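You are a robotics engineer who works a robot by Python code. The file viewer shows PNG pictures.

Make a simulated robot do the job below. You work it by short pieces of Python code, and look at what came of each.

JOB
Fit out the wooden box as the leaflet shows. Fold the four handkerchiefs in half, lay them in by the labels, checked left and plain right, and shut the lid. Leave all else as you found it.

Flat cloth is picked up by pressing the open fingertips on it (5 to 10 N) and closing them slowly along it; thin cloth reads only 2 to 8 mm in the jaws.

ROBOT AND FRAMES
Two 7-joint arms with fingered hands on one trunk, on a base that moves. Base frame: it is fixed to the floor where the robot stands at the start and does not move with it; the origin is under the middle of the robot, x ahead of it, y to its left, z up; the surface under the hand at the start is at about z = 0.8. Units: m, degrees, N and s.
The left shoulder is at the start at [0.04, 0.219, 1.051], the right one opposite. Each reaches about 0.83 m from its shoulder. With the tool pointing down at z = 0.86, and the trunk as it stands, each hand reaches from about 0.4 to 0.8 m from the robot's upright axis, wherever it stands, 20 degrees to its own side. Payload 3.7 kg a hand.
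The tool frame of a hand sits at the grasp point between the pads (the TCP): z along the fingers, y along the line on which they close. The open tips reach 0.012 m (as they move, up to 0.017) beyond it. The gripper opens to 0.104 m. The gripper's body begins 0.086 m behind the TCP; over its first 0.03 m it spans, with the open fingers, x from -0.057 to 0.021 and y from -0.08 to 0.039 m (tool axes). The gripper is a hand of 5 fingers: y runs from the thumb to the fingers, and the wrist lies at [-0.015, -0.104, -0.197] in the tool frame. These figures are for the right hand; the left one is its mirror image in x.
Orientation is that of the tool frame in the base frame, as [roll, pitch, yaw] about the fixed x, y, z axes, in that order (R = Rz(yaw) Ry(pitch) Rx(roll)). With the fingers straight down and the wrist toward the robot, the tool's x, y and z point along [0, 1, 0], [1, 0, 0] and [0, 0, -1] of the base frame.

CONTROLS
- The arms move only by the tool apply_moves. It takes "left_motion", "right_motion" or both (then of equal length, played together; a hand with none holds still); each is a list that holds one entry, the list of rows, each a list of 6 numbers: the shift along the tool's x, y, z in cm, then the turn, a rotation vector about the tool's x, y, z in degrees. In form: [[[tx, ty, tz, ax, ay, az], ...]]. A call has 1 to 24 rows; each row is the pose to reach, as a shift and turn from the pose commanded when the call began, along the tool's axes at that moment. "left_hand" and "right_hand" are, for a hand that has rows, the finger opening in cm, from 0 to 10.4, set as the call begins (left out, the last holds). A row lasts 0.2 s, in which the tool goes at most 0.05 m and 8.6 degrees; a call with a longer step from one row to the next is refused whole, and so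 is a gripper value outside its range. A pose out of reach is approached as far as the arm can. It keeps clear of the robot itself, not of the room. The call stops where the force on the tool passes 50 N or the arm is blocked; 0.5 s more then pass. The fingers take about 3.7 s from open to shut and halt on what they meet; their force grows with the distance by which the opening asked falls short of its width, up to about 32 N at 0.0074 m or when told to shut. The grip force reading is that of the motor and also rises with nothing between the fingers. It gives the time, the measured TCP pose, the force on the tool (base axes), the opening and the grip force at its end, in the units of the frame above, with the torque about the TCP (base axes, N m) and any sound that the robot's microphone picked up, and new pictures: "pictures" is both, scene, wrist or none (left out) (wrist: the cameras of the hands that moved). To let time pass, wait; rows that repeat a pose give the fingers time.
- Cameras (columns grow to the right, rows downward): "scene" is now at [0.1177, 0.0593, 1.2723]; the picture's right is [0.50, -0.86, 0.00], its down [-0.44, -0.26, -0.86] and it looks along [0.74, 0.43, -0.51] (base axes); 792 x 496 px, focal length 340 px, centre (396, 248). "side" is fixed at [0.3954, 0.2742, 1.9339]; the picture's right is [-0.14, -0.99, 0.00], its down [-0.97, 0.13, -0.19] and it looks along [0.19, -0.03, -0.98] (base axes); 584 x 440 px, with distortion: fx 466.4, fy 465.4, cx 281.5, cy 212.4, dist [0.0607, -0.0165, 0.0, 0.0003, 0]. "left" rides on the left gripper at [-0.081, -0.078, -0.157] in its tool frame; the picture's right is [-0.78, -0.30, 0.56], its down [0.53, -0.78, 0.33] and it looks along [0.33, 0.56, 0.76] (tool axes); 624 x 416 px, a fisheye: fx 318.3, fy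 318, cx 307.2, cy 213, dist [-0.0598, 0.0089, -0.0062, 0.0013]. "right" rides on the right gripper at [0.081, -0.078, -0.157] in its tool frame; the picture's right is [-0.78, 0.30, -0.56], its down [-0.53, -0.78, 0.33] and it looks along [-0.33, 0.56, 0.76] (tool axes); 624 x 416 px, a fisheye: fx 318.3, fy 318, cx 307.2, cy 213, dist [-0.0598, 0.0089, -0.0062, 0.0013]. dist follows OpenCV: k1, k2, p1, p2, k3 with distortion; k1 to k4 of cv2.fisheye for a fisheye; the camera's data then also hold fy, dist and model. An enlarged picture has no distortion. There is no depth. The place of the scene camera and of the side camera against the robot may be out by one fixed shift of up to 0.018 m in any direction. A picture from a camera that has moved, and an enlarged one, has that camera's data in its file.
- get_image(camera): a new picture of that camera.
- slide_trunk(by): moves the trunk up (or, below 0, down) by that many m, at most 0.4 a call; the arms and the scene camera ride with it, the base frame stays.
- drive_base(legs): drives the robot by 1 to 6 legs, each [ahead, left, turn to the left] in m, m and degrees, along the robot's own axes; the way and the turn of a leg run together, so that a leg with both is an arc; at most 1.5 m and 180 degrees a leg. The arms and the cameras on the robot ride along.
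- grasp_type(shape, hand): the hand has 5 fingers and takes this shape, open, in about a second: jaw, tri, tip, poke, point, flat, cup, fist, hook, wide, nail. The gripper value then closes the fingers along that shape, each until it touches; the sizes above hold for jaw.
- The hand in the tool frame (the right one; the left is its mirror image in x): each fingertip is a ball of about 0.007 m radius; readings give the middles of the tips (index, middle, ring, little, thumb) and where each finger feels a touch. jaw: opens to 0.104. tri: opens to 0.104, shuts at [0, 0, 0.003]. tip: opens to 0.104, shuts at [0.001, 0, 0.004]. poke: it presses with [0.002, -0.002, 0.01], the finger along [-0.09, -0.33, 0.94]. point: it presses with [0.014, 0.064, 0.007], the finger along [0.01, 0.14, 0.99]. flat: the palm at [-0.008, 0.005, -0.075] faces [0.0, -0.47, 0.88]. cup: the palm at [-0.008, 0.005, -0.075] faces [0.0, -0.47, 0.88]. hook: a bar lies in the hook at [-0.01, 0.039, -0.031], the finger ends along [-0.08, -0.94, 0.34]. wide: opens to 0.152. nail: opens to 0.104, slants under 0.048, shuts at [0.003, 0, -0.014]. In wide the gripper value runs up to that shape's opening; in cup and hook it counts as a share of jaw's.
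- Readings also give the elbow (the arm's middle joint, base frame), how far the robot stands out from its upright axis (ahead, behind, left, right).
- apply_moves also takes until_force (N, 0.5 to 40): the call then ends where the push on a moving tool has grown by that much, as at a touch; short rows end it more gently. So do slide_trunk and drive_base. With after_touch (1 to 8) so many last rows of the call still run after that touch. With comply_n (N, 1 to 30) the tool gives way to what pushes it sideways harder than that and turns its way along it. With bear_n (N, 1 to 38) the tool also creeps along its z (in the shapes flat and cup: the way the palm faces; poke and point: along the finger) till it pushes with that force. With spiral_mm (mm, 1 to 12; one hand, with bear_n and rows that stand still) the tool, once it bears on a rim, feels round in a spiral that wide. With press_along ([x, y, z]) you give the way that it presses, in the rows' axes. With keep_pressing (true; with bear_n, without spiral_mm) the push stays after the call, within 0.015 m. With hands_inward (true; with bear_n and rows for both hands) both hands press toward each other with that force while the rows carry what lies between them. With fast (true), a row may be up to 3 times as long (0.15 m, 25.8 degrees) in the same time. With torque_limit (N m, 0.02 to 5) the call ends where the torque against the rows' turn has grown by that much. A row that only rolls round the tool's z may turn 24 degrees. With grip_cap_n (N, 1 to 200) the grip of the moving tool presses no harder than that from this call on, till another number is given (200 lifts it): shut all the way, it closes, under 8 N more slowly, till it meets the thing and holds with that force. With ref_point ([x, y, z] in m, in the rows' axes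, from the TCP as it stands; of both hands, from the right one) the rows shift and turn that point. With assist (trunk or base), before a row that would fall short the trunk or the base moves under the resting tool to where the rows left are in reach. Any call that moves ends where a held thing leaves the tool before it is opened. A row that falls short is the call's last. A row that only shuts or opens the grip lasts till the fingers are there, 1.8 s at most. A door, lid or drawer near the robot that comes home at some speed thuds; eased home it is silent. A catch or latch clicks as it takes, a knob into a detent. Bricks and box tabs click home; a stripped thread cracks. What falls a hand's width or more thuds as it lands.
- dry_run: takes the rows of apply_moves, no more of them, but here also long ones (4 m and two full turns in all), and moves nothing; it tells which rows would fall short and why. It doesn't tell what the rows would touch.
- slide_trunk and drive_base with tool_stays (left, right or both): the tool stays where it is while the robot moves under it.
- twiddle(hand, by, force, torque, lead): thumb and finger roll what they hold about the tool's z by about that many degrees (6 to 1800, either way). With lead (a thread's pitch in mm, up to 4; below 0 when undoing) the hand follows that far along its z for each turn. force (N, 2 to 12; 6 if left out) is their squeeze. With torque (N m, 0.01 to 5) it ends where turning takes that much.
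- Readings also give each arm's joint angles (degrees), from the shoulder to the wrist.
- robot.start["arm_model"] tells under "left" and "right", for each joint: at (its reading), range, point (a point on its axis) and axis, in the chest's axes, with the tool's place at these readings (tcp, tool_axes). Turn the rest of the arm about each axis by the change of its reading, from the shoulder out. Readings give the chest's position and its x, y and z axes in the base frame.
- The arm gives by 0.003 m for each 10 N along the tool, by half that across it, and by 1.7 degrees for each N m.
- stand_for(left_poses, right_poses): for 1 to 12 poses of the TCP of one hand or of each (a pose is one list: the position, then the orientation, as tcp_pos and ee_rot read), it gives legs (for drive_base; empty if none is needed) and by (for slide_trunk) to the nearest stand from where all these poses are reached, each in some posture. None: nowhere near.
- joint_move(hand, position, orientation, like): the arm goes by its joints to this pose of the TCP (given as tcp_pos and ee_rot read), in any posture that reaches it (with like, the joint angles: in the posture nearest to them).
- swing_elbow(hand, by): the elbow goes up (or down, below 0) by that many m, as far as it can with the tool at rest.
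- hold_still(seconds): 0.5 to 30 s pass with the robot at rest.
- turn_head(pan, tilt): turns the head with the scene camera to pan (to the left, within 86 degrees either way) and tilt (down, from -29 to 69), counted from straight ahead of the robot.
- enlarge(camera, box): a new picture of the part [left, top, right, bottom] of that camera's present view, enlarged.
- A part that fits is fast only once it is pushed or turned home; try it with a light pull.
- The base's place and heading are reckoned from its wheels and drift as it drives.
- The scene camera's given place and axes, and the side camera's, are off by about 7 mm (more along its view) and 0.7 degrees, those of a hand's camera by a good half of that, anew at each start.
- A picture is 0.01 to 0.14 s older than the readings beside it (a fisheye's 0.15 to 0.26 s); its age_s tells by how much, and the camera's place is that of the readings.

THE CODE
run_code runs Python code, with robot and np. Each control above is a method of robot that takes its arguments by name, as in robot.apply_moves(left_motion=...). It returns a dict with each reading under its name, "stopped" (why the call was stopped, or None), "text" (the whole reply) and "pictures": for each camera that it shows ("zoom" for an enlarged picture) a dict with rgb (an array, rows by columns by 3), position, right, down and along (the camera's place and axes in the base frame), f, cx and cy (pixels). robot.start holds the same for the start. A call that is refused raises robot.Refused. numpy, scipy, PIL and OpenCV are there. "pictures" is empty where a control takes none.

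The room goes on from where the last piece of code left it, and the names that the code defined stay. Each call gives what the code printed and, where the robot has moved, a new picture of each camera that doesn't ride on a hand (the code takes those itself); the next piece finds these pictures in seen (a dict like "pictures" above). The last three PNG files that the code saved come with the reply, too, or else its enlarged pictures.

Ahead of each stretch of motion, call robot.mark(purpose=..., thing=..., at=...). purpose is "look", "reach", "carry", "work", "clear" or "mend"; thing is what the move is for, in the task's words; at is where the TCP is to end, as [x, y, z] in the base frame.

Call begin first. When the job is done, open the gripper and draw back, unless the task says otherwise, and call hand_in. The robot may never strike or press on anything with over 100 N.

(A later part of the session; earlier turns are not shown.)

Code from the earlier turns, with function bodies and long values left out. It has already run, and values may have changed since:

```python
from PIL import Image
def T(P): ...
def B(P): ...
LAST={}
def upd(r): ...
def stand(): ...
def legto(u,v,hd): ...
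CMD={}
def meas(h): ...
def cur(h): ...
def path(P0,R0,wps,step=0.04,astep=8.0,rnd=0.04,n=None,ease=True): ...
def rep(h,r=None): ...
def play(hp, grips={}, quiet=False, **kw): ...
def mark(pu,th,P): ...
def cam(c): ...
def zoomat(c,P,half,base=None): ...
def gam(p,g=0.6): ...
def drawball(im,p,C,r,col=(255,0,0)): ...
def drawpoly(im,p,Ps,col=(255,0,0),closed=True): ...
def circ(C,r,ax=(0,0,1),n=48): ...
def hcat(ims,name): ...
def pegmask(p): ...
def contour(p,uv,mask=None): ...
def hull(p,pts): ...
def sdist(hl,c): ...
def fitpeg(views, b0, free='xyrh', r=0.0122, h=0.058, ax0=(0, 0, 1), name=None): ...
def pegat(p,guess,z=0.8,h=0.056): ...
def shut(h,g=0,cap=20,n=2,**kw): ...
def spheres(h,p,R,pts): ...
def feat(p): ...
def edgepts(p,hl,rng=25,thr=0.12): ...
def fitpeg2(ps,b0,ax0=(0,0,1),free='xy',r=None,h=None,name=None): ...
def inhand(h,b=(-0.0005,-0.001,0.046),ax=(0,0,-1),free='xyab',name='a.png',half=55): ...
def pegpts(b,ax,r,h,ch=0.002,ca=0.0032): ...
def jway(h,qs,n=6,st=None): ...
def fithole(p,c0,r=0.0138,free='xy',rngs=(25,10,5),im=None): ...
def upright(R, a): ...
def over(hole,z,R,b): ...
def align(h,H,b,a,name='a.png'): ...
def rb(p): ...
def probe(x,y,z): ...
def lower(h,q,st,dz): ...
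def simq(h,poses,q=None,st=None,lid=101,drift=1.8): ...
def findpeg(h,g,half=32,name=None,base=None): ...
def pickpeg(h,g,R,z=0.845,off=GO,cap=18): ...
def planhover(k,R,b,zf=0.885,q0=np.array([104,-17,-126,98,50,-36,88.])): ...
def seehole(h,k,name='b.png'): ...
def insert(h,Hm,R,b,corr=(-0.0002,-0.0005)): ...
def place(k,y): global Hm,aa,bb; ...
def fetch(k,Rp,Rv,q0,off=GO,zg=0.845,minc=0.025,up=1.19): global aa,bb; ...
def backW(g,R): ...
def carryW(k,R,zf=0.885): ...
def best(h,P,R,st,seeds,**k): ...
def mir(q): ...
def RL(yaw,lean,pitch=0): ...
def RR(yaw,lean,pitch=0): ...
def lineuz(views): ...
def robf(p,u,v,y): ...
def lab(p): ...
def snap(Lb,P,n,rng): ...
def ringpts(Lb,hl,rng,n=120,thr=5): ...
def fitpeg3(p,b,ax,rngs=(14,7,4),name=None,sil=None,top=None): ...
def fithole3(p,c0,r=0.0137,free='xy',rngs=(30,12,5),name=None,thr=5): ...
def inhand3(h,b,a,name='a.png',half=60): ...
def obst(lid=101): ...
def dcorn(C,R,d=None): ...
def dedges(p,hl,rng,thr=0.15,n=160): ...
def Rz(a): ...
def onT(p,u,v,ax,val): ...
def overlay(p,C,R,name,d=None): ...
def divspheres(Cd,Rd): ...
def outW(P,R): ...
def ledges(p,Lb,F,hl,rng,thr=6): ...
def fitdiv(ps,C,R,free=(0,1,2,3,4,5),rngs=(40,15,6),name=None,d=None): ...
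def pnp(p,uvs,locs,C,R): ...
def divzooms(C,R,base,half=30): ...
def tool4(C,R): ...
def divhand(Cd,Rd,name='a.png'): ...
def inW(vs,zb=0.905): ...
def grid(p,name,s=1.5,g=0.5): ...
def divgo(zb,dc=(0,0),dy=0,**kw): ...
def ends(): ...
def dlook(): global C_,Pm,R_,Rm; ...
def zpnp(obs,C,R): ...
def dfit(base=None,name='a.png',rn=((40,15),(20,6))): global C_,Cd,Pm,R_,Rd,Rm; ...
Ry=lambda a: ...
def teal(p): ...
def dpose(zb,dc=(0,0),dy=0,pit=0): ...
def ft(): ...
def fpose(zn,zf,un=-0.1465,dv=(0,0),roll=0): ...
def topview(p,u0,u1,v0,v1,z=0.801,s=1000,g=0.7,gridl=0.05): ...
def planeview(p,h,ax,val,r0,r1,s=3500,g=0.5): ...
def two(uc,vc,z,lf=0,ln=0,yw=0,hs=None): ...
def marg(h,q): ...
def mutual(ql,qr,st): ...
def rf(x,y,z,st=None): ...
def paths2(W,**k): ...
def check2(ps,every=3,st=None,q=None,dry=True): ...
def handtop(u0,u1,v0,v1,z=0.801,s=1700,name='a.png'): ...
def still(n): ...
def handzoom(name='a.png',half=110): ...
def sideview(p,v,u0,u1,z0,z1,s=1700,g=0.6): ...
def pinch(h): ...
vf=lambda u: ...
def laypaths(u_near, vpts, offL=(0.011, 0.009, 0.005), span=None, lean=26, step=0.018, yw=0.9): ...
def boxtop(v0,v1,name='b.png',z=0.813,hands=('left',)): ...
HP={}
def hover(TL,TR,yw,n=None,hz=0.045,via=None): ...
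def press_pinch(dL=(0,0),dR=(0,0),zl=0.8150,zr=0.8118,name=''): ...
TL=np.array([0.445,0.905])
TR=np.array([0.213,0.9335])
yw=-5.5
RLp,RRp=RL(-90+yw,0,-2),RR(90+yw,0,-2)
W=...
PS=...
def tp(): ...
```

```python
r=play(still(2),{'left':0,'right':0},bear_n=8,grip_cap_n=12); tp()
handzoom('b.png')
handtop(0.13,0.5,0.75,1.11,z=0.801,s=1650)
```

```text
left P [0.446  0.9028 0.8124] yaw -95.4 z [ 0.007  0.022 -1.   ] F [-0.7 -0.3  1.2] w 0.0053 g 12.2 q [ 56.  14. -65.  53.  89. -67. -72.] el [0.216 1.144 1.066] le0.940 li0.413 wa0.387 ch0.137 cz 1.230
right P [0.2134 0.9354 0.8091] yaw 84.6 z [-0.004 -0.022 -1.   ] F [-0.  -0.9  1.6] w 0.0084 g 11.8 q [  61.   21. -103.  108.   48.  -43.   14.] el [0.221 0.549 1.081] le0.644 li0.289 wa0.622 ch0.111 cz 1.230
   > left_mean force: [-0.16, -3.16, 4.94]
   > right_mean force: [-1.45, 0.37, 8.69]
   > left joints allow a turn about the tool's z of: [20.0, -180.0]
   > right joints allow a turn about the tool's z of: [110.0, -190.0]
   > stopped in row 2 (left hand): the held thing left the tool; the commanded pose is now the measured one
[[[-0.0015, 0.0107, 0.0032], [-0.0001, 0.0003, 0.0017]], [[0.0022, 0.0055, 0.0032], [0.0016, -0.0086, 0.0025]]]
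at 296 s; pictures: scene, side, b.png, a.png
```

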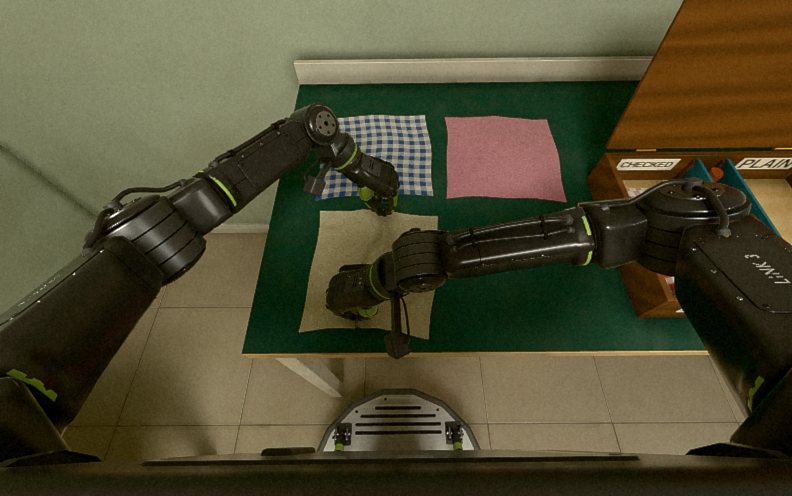

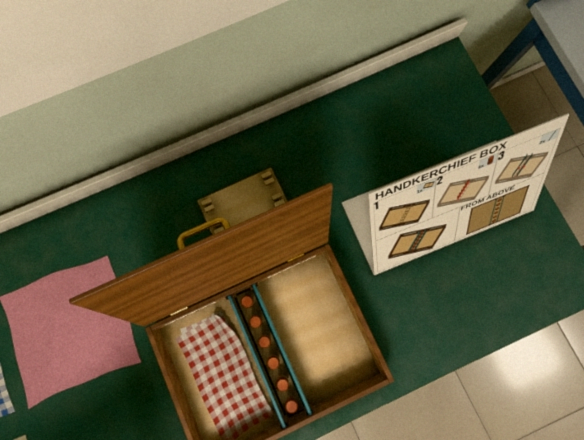

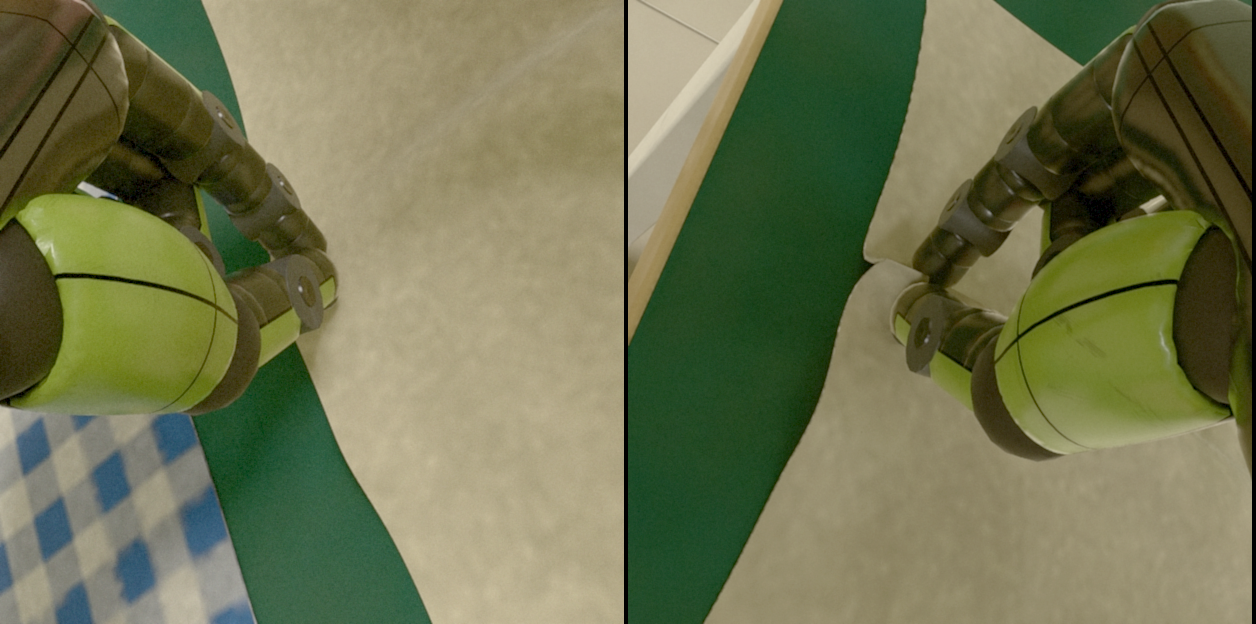

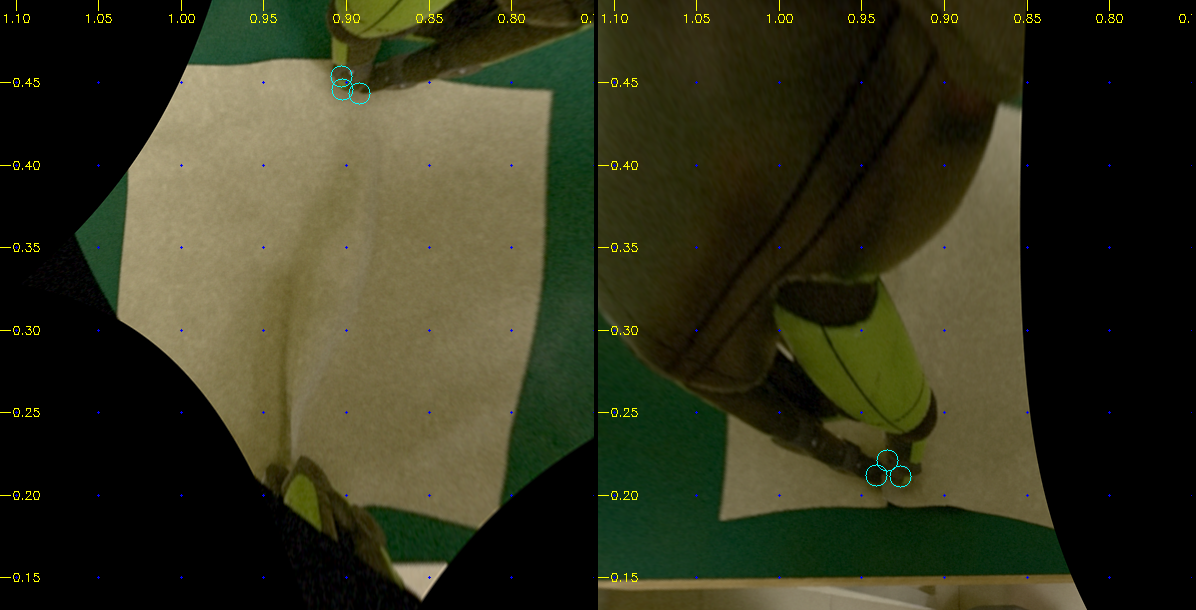

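```python
CMD.clear()
P,R=cur('left'); RLp=RL(-95.5,0,-0.2); TL=np.array([0.4445,0.905])
mark('mend','pinch the far end of the cream handkerchief again',np.r_[TL,0.813])
ps=[(P+[0,0,0.005],R)]+path(P+[0,0,0.005],R,[(np.r_[TL,0.822],RLp)],n=5,ease=False)+[(np.r_[TL,0.8175],RLp)]
r=play({'left':ps},{'left':3.5})
TQ0=T(LAST['left_wrist_torque']); F0=T(LAST['left_force']); print('air',TQ0,F0)
r=play({'left':[cur('left')]*6},bear_n=10); tp()
def imb(h,TQ0,F0):
    tq=T(LAST[h+'_wrist_torque'])-TQ0; F=T(LAST[h+'_force'])-F0
    # load's centre along v, from the TCP (tips are 0.011 below it)
    c=(tq[0]-0.011*F[1])/max(F[2],0.5); print(h,'F',F.round(1),'tq',tq.round(3),'centre of load dv %.4f'%c); return c
imb('left',TQ0,F0)
```

```text
left P [0.4443 0.9047 0.8177] yaw -95.5 z [ 0.006  0.006 -1.   ] F [-0.6 -0.3 -0.2] w 0.0371 g 0.0 q [ 56.  15. -64.  54.  89. -68. -72.] el [0.214 1.15  1.065] le0.943 li0.417 wa0.388 ch0.139 cz 1.230
   > left joints allow a turn about the tool's z of: [20.0, -180.0]
air [ 0.0238 -0.0681  0.02  ] [-0.584  -0.2626 -0.2   ]
left P [0.4453 0.9061 0.8117] yaw -95.4 z [ 0.01  0.01 -1.  ] F [-2.   3.2 11.7] w 0.0255 g 1.1 q [ 56.  14. -64.  52.  89. -68. -73.] el [0.215 1.146 1.064] le0.944 li0.417 wa0.388 ch0.136 cz 1.230
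   > left_mean force: [-1.61, 1.66, 7.59]
   > left_touch: [-, -, -, -, [-0.0042, -0.0217, 0.0114]]
   > right_mean force: [0.44, -0.51, 0.89]
   > left joints allow a turn about the tool's z of: [20.0, -180.0]
[[[-0.0012, 0.0131, 0.0021], [-0.0003, -0.0192, 0.0015]], [[0.0022, 0.0055, 0.0032], [0.0016, -0.0086, 0.0025]]]
left F [-1.4  3.5 11.9] tq [0.206 0.04  0.03 ] centre of load dv 0.0142
at 300 s; pictures: scene, side
```

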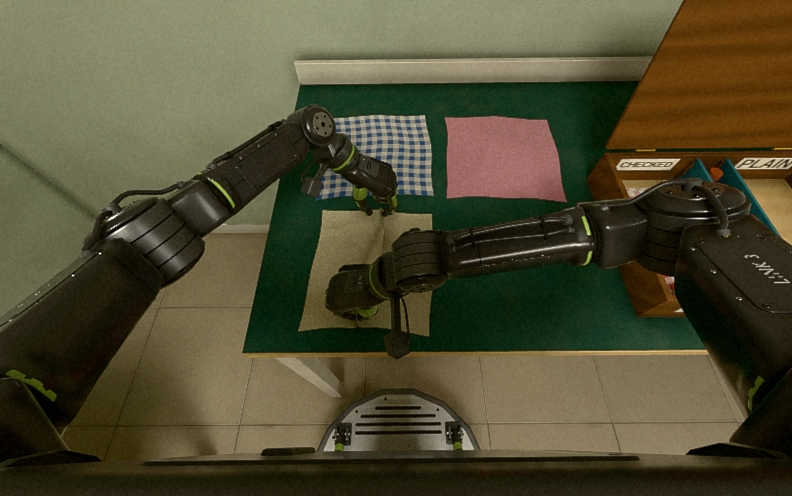

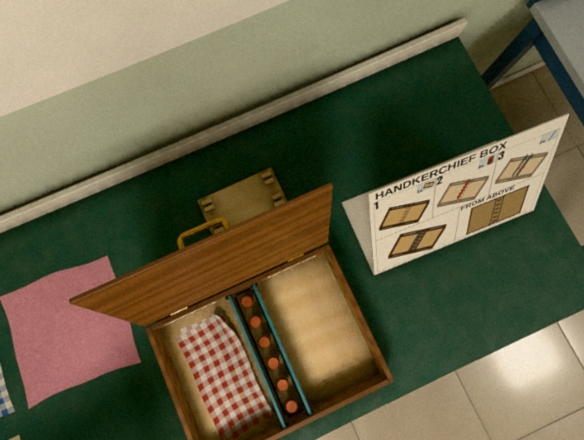

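```python
handzoom('b.png')
handtop(0.13,0.5,0.75,1.11,z=0.801,s=1650)
```

```text
at 300 s; pictures: b.png, a.png
```

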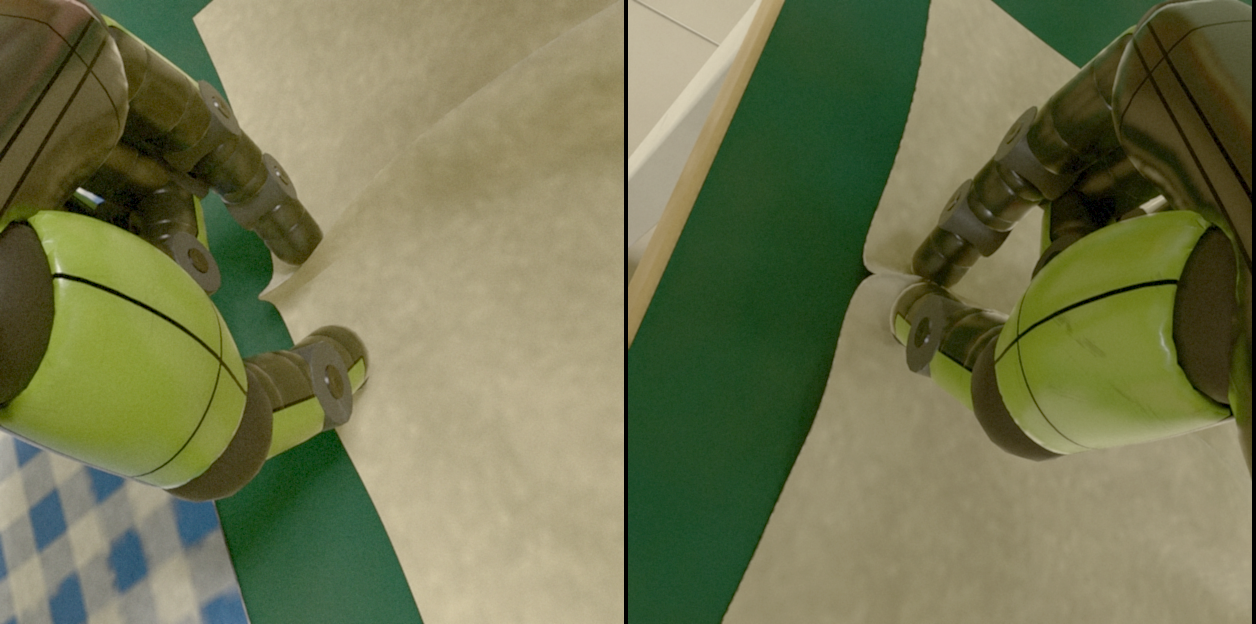

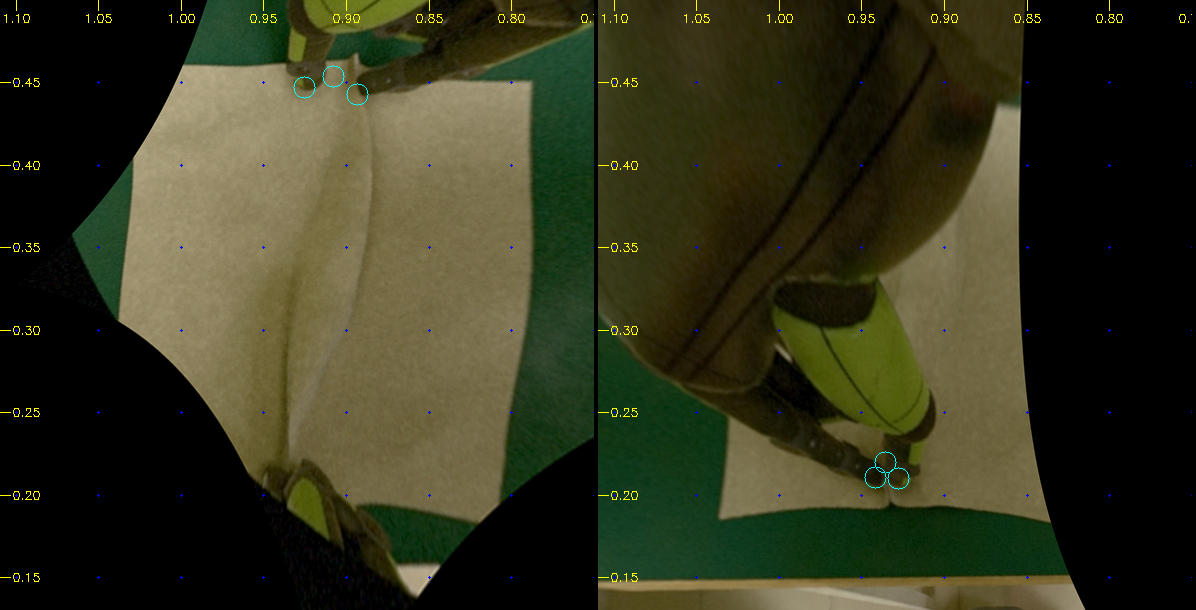

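```python
r=play({'left':[cur('left')]*2},{'left':0},bear_n=9,grip_cap_n=12); tp()
handzoom('b.png')
handtop(0.13,0.5,0.75,1.11,z=0.801,s=1650)
```

```text
left P [0.4458 0.9023 0.8106] yaw -95.5 z [ 0.003 -0.    -1.   ] F [ 1.3 -1.5  6.1] w 0.0157 g 11.6 q [ 56.  14. -64.  52.  90. -68. -73.] el [0.214 1.144 1.063] le0.940 li0.414 wa0.387 ch0.135 cz 1.230
   > left_mean force: [0.41, -1.18, 5.99]
   > right_mean force: [0.21, 0.44, 1.85]
   > left joints allow a turn about the tool's z of: [20.0, -180.0]
[[[-0.0011, 0.009, 0.0024], [-0.0008, -0.008, -0.0007]], [[0.0022, 0.0055, 0.0032], [0.0008, -0.0078, 0.0007]]]
at 301 s; pictures: scene, side, b.png, a.png
```

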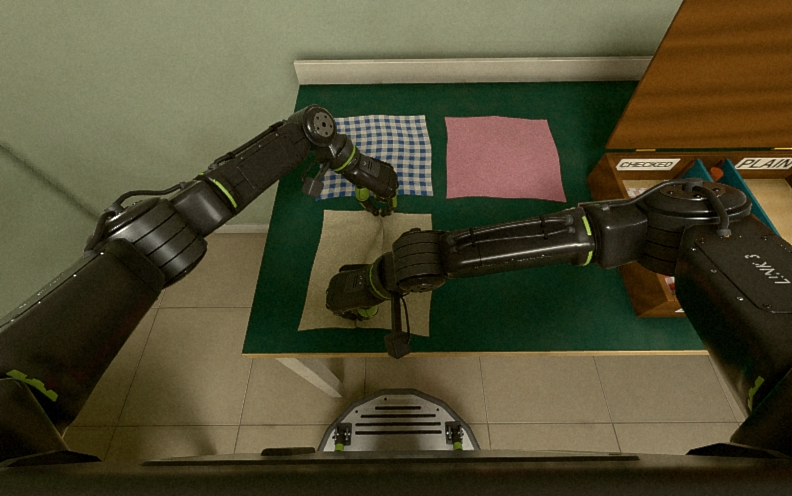

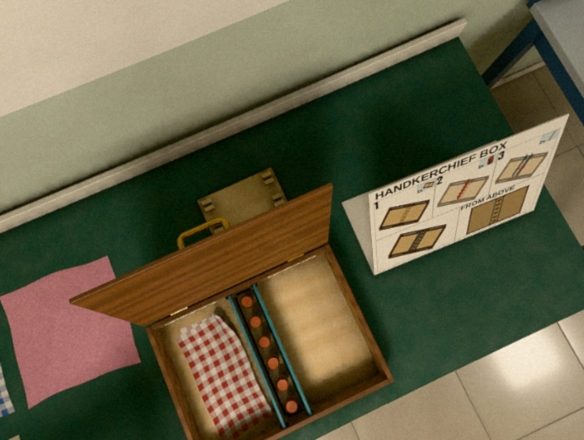

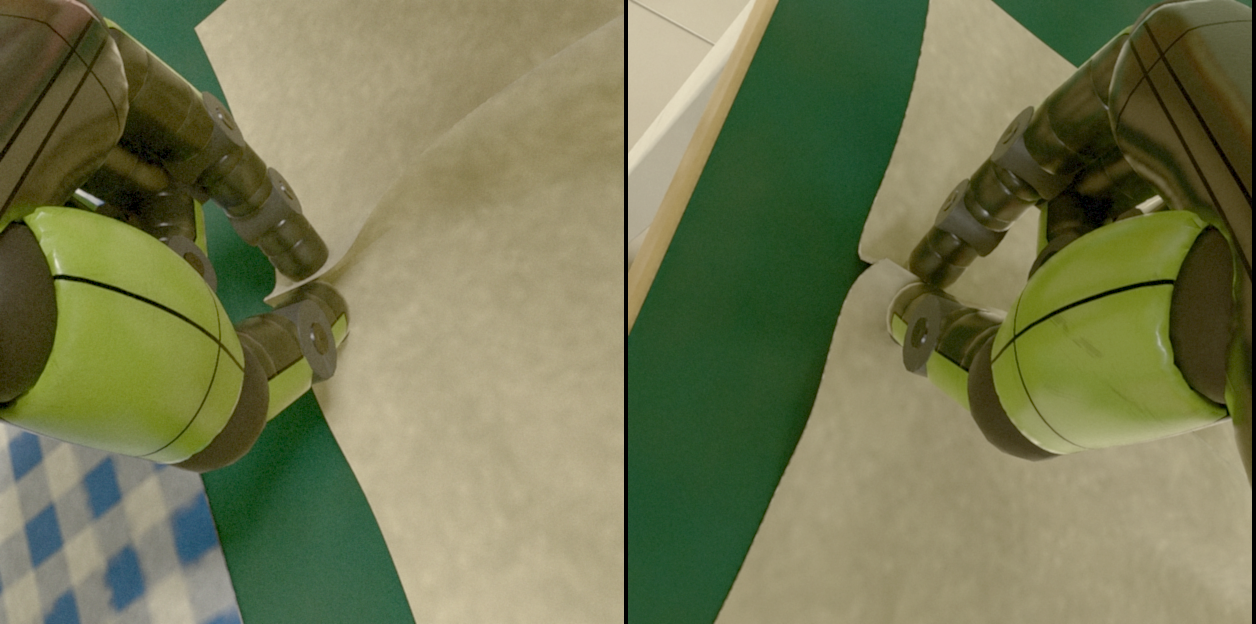

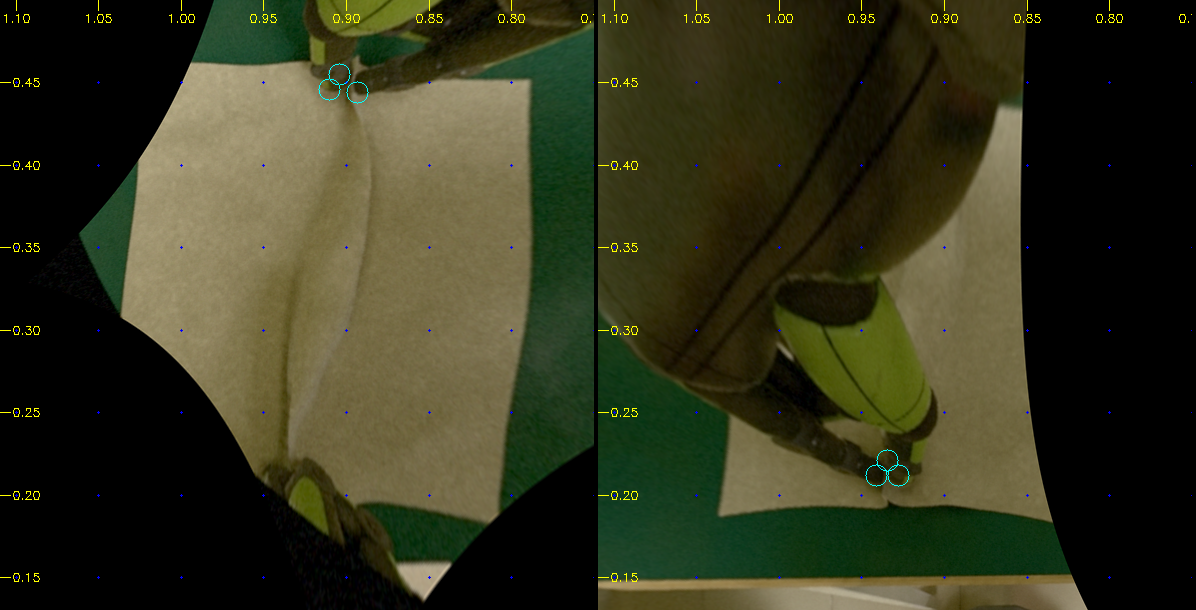

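```python
CMD.clear()
P,R=cur('right'); RRp=RR(84.5,0,-0.1); TR=np.array([0.2135,0.9215])
mark('mend','centre the near pinch on the cream handkerchief',np.r_[TR,0.81])
ps=[(P+[0,0,0.004],R),(P+[0,0,0.006],R),(P+[0,0,0.008],R)]+path(P+[0,0,0.008],R,[(np.r_[TR,0.820],RRp)],n=5,ease=False)+[(np.r_[TR,0.8145],RRp)]
r=play({'right':ps},{'right':4.2})
TQ0=T(LAST['right_wrist_torque']); F0=T(LAST['right_force']); print('air',TQ0,F0)
r=play({'right':[cur('right')]*5},bear_n=9); tp(); imb('right',TQ0,F0)
handzoom('b.png')
handtop(0.13,0.5,0.75,1.11,z=0.801,s=1650)
```

```text
right P [0.2129 0.9214 0.8143] yaw 84.6 z [-0.004 -0.003 -1.   ] F [ 0.2 -0.   0.2] w 0.0409 g 0.1 q [  61.   24. -103.  111.   48.  -42.   13.] el [0.217 0.532 1.085] le0.631 li0.290 wa0.628 ch0.109 cz 1.230
   > right joints allow a turn about the tool's z of: [110.0, -190.0]
air [-0.0122 -0.0072  0.02  ] [ 0.1937 -0.0499  0.2   ]
right P [0.2129 0.9214 0.8092] yaw 84.6 z [-0.004 -0.007 -1.   ] F [-0.3 -1.6  6.6] w 0.0444 g 2.5 q [  61.   24. -103.  110.   48.  -42.   13.] el [0.216 0.534 1.082] le0.632 li0.291 wa0.629 ch0.113 cz 1.230
   > left_mean force: [0.71, -1.09, 7.27]
   > right_mean force: [0.42, -1.12, 6.73]
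   > right_touch: [[0.0026, 0.0305, 0.0115], -, -, -, -]
   > right joints allow a turn about the tool's z of: [110.0, -190.0]
[[[-0.002, 0.0077, 0.0036], [-0.0013, -0.0082, 0.0005]], [[0.0, 0.029, 0.0029], [-0.0006, -0.0305, 0.0032]]]
right F [-0.5 -1.5  6.4] tq [-0.036  0.02  -0.01 ] centre of load dv -0.0030
at 304 s; pictures: scene, side, b.png, a.png
```

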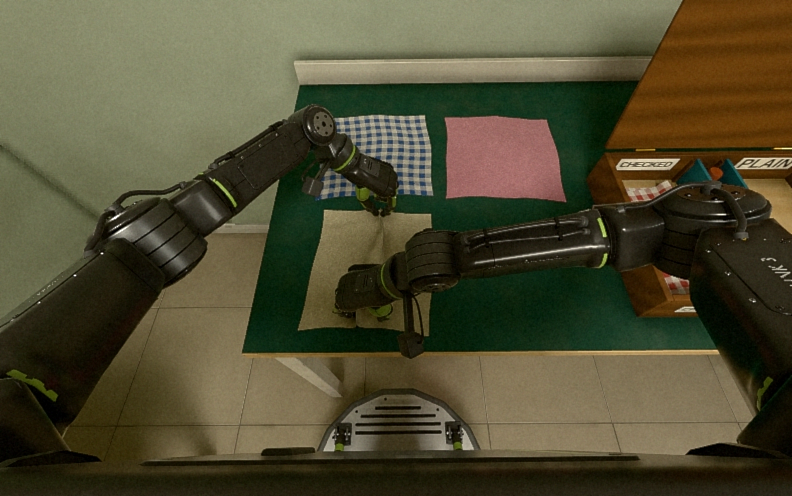

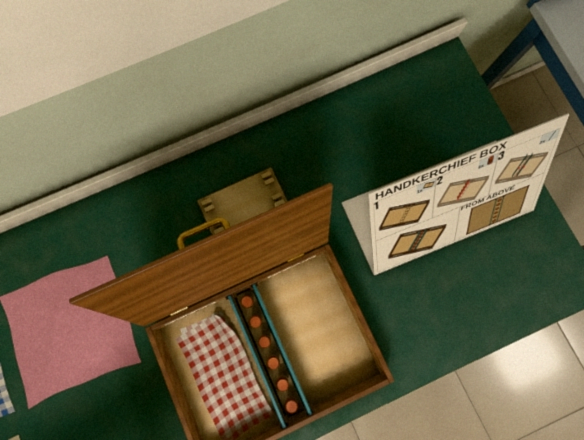

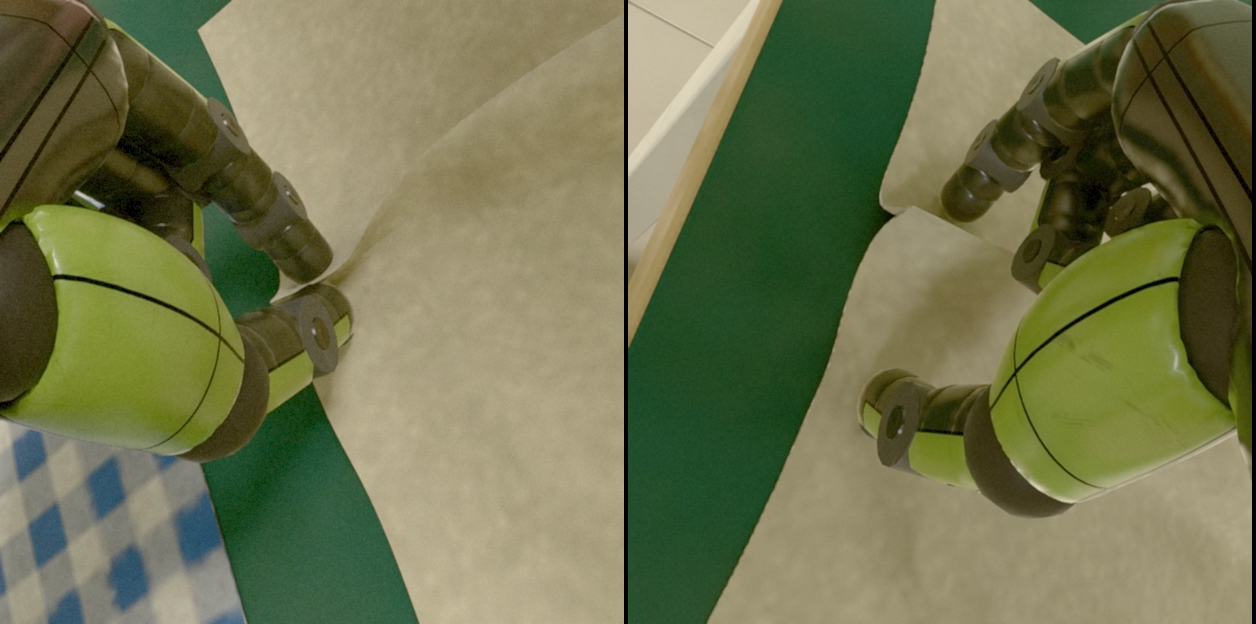

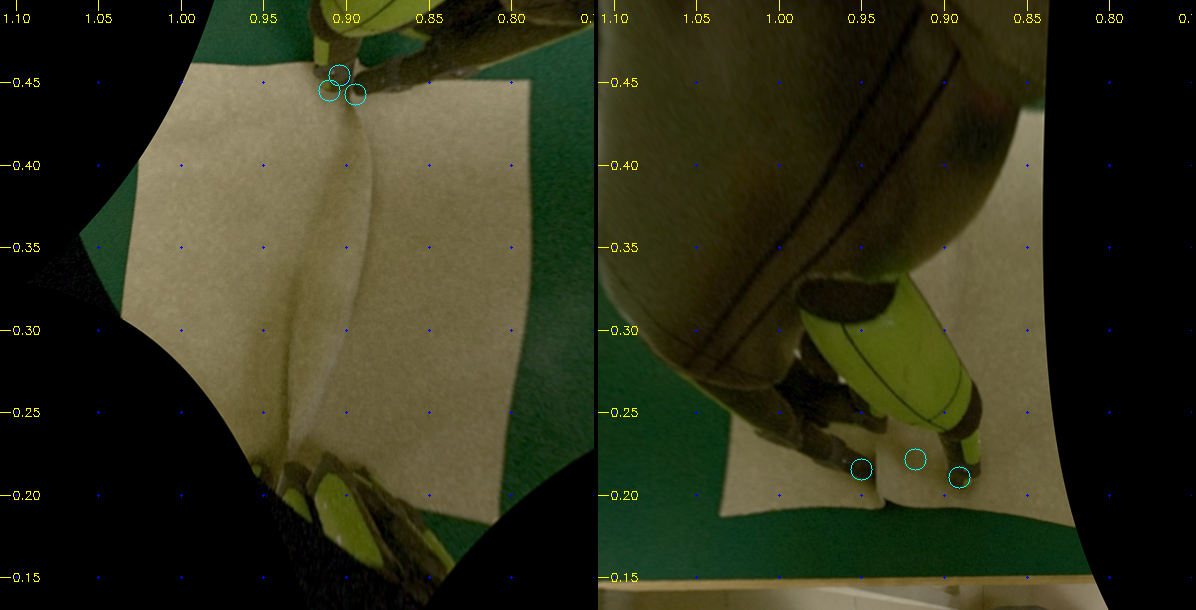

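```python
r=play({'right':[cur('right')]*2},{'right':0},bear_n=10,grip_cap_n=12); tp()
handzoom('b.png')
handtop(0.13,0.5,0.75,1.11,z=0.801,s=1650); print(pinch('left'),pinch('right'))
```

```text
right P [0.2123 0.9198 0.8075] yaw 84.6 z [-0.004 -0.007 -1.   ] F [-0.2 -4.9  8.4] w 0.0231 g 11.9 q [  61.   24. -103.  110.   48.  -41.   12.] el [0.215 0.533 1.081] le0.631 li0.292 wa0.630 ch0.114 cz 1.230
   > left_mean force: [0.42, -0.8, 7.63]
   > right_mean force: [0.83, -3.66, 7.81]
   > right joints allow a turn about the tool's z of: [110.0, -190.0]
[[[-0.002, 0.0077, 0.0036], [-0.0013, -0.0082, 0.0005]], [[0.0023, 0.0067, -0.0001], [0.0009, -0.0122, 0.0]]]
[0.4436 0.9021 0.8093] [0.2105 0.9172 0.8076]
at 306 s; pictures: scene, side, b.png, a.png
```

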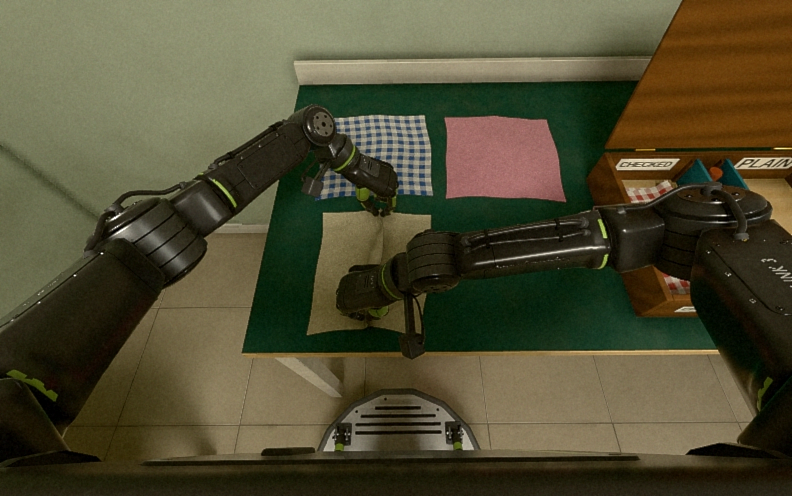

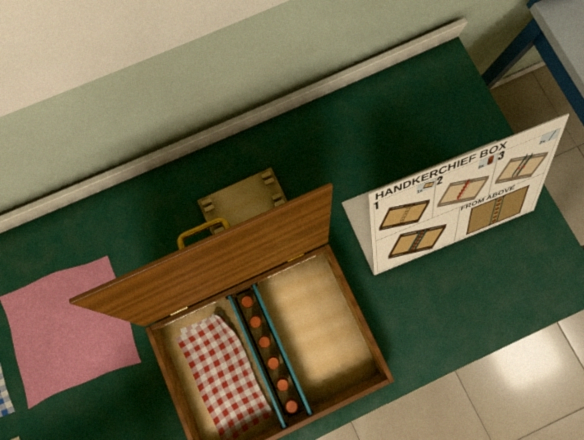

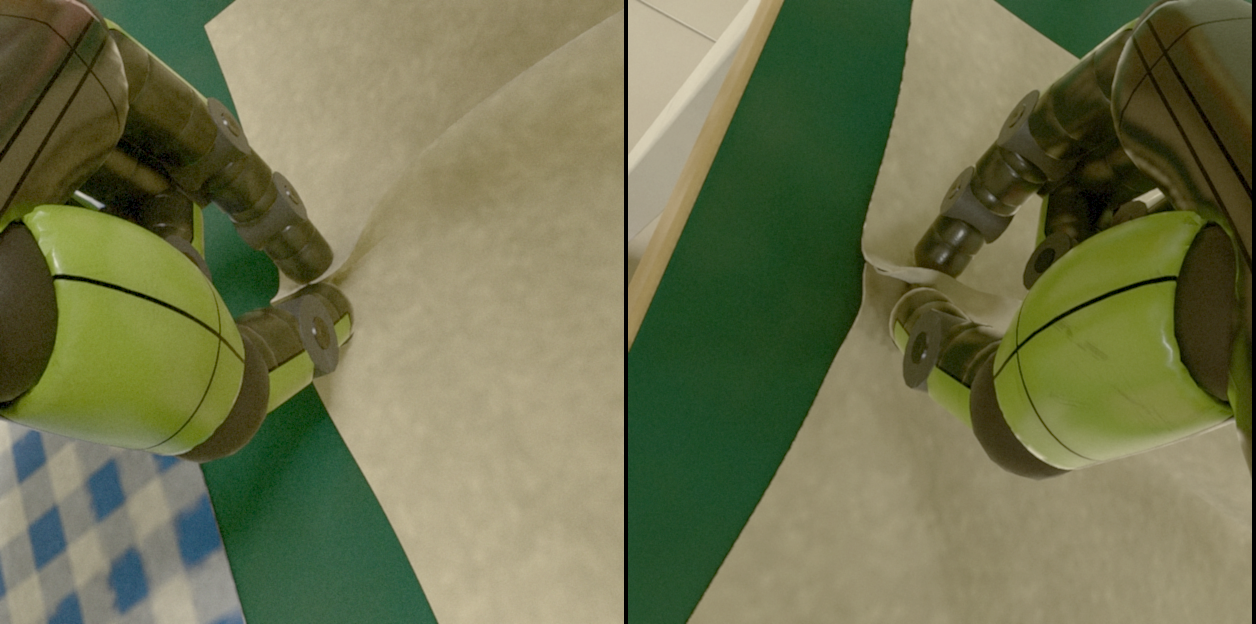

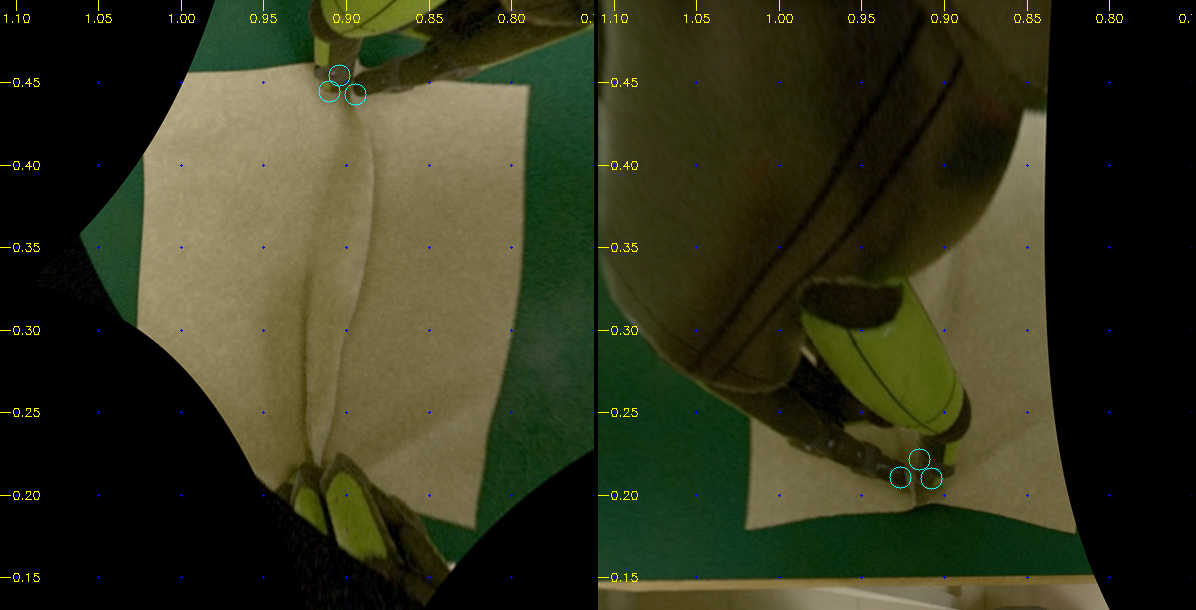

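```python
def lift(name,vr,ur=None,z=1.028,lean=24,n=9,dv=0.004):
    CMD.clear(); pr,pl=pinch('right'),pinch('left'); span=np.linalg.norm((pl-pr)[:2]); ur=pr[0] if ur is None else ur; PS={}
    for h in('left','right'):
        P,R=cur(h); loc=R.T@(pinch(h)-P); Rn=RL(-89.1,lean) if h=='left' else RR(90.9,0)
        p=np.array([ur,vr,z])+([span-0.001,dv,0.005] if h=='left' else 0)
        PS[h]=[(P+[0,0,d],R) for d in(0.002,0.006,0.014)]+path(P+[0,0,0.014],R,[(P+[0,0,0.06],R),(p-Rn@loc,Rn)],n=n,step=0.03)
    check2(PS,every=99,dry=False)
    mark('work','fold the '+name,PS['left'][-1][0])
    r=play(PS); tp()
    HP.update({h:cam(h) for h in('left','right')}); hcat([gam(HP['left'],0.7),gam(HP['right'],0.7)],'a.png')
    a,b=pinch('right'),pinch('left'); print(a,b)
    hcat([gam(zoomat('left',B(b+[0.005,0,-0.1]),50,HP['left']),0.6),gam(zoomat('right',B(a+[-0.015,0,-0.1]),50,HP['right']),0.6)],'b.png')
    return r
r=lift('cream handkerchief',0.905,n=8)
```

```text
10 l [65, 31, -57, 99, 73, -68, -40] e0.000 le0.962 li0.438 wa0.436 ch0.186 | r [80, 28, -81, 126, 81, -62, 7] e0.000 le0.630 li0.279 wa0.601 ch0.089 mu0.048
min {'left': 'le0.942 li0.415 wa0.387 ch0.135', 'right': 'le0.625 li0.279 wa0.601 ch0.083'} mutual 0.048 err 0.0000
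left P [0.4432 0.9113 1.031 ] yaw -88.9 z [ 0.403  0.015 -0.915] F [-1.6  0.5  0.5] w 0.0088 g 12.0 q [ 66.  32. -60.  99.  74. -67. -39.] el [0.209 1.238 1.129] le0.962 li0.438 wa0.436 ch0.188 cz 1.231
right P [0.2123 0.9086 1.0256] yaw 90.8 z [ 0.007  0.002 -1.   ] F [ 0.4 -0.2 -0.1] w 0.0049 g 12.5 q [ 86.  29. -87. 126.  82. -56.   9.] el [0.245 0.511 1.211] le0.632 li0.281 wa0.598 ch0.086 cz 1.231
   > left joints allow a turn about the tool's z of: [160.0, -80.0]
   > right joints allow a turn about the tool's z of: [140.0, -190.0]
[[[-0.0007, 0.0083, 0.0029], [-0.0006, -0.0069, 0.0009]], [[0.0017, 0.005, 0.0023], [-0.0001, -0.0081, 0.0018]]]
[0.2116 0.907  1.0235] [0.4434 0.9106 1.029 ]
at 309 s; pictures: scene, side, a.png, b.png
```

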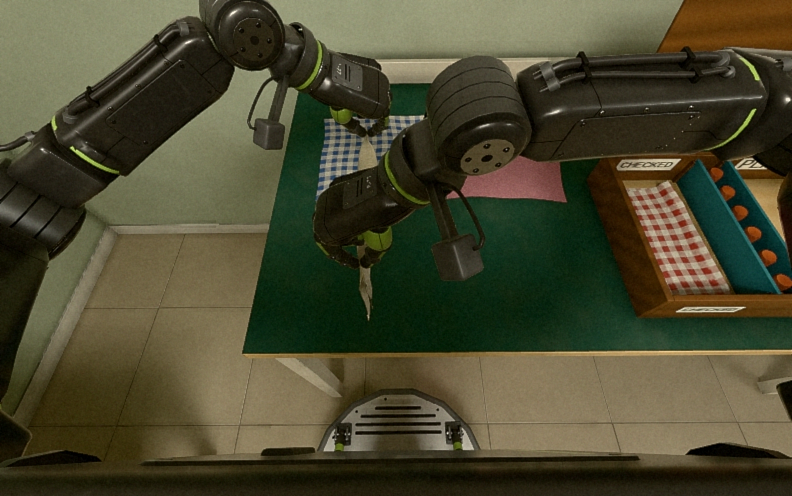

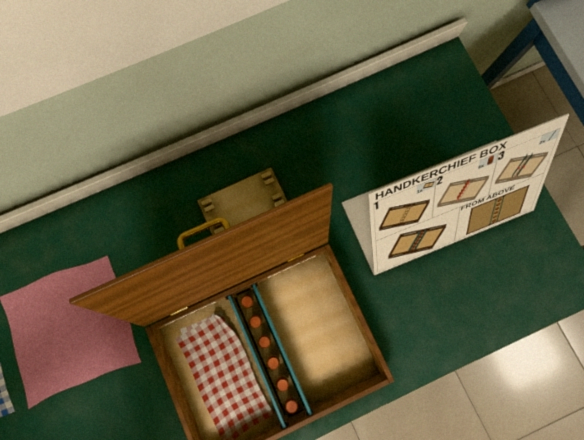

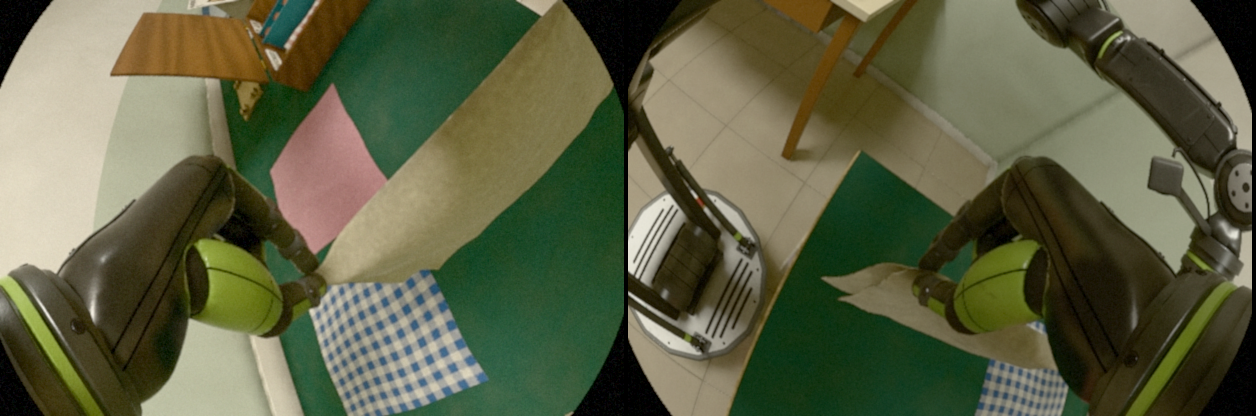

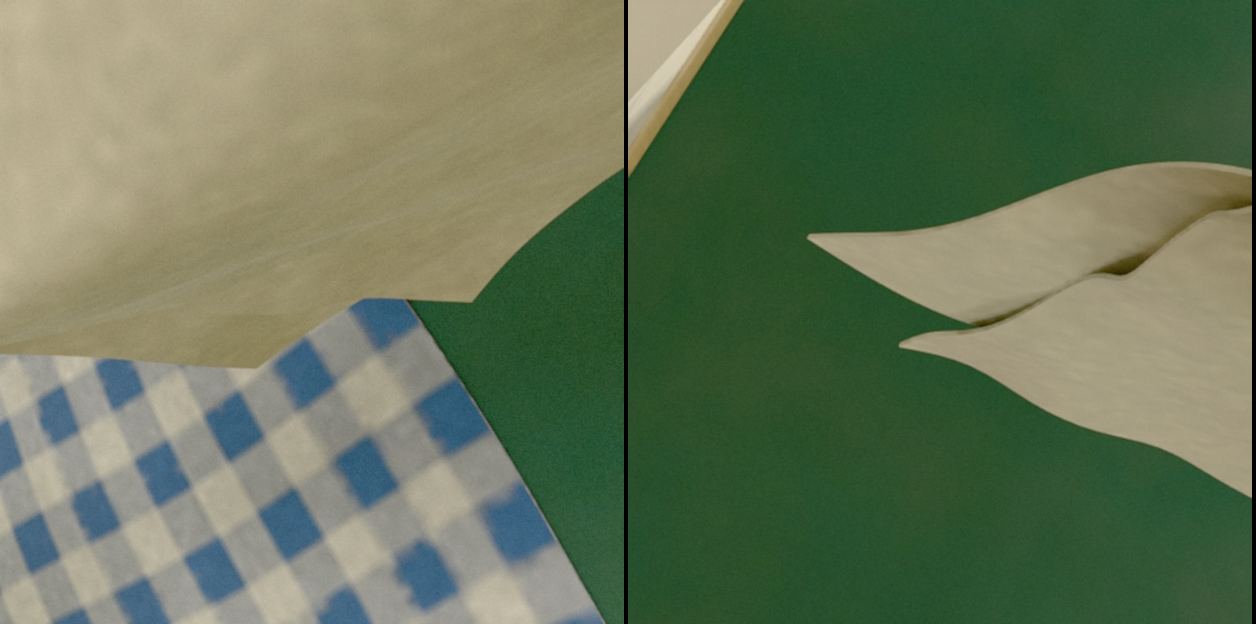

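```python
s0=stand(); pr=pinch('right')
mark('carry','cream handkerchief',[0.49,0.185,1.03])
r=upd(robot.drive_base(legs=[legto(s0[0]+0.260-pr[0],s0[1]+0.172-pr[1],s0[2])])); CMD.clear(); print(r['stopped'],stand())
rep('left');rep('right'); print(pinch('right'),pinch('left'))
def boxreg(v0,v1):
    HP.update({h:cam(h) for h in('left','right')}); sc=cam('scene')
    hcat([topview(HP['left'],0.17,0.57,v0,v1,z=0.8925,s=1750),topview(HP['right'],0.17,0.57,v0,v1,z=0.885,s=1750)],'a.png')
    Image.fromarray(topview(sc,0.15,0.6,-0.07,0.53,z=0.885,s=1500)).save('c.png')
boxreg(-0.04,0.31)
```

```text
None (np.float64(-0.03268453143584036), np.float64(0.14246263160850137), np.float64(0.29356283647073816), np.float64(1.2309000000000003))
left P [0.4926 0.1881 1.0307] yaw -89.4 z [ 0.402  0.011 -0.916] F [-1.8  0.7  0.5] w 0.0088 g 11.8 q [ 66.  32. -60.  99.  74. -67. -39.] el [0.261 0.515 1.129] le0.243 li0.047 wa0.387 ch0.188 cz 1.231
right P [0.2615 0.1868 1.0254] yaw 90.5 z [ 0.007  0.002 -1.   ] F [ 0.2  0.1 -0.1] w 0.0049 g 12.0 q [ 86.  29. -87. 126.  81. -56.   9.] el [ 0.293 -0.212  1.211] le0.243 li0.244 wa0.551 ch0.085 cz 1.231
[0.2607 0.1852 1.0233] [0.4928 0.1874 1.0287]
at 314 s; pictures: scene, side, a.png, c.png
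```

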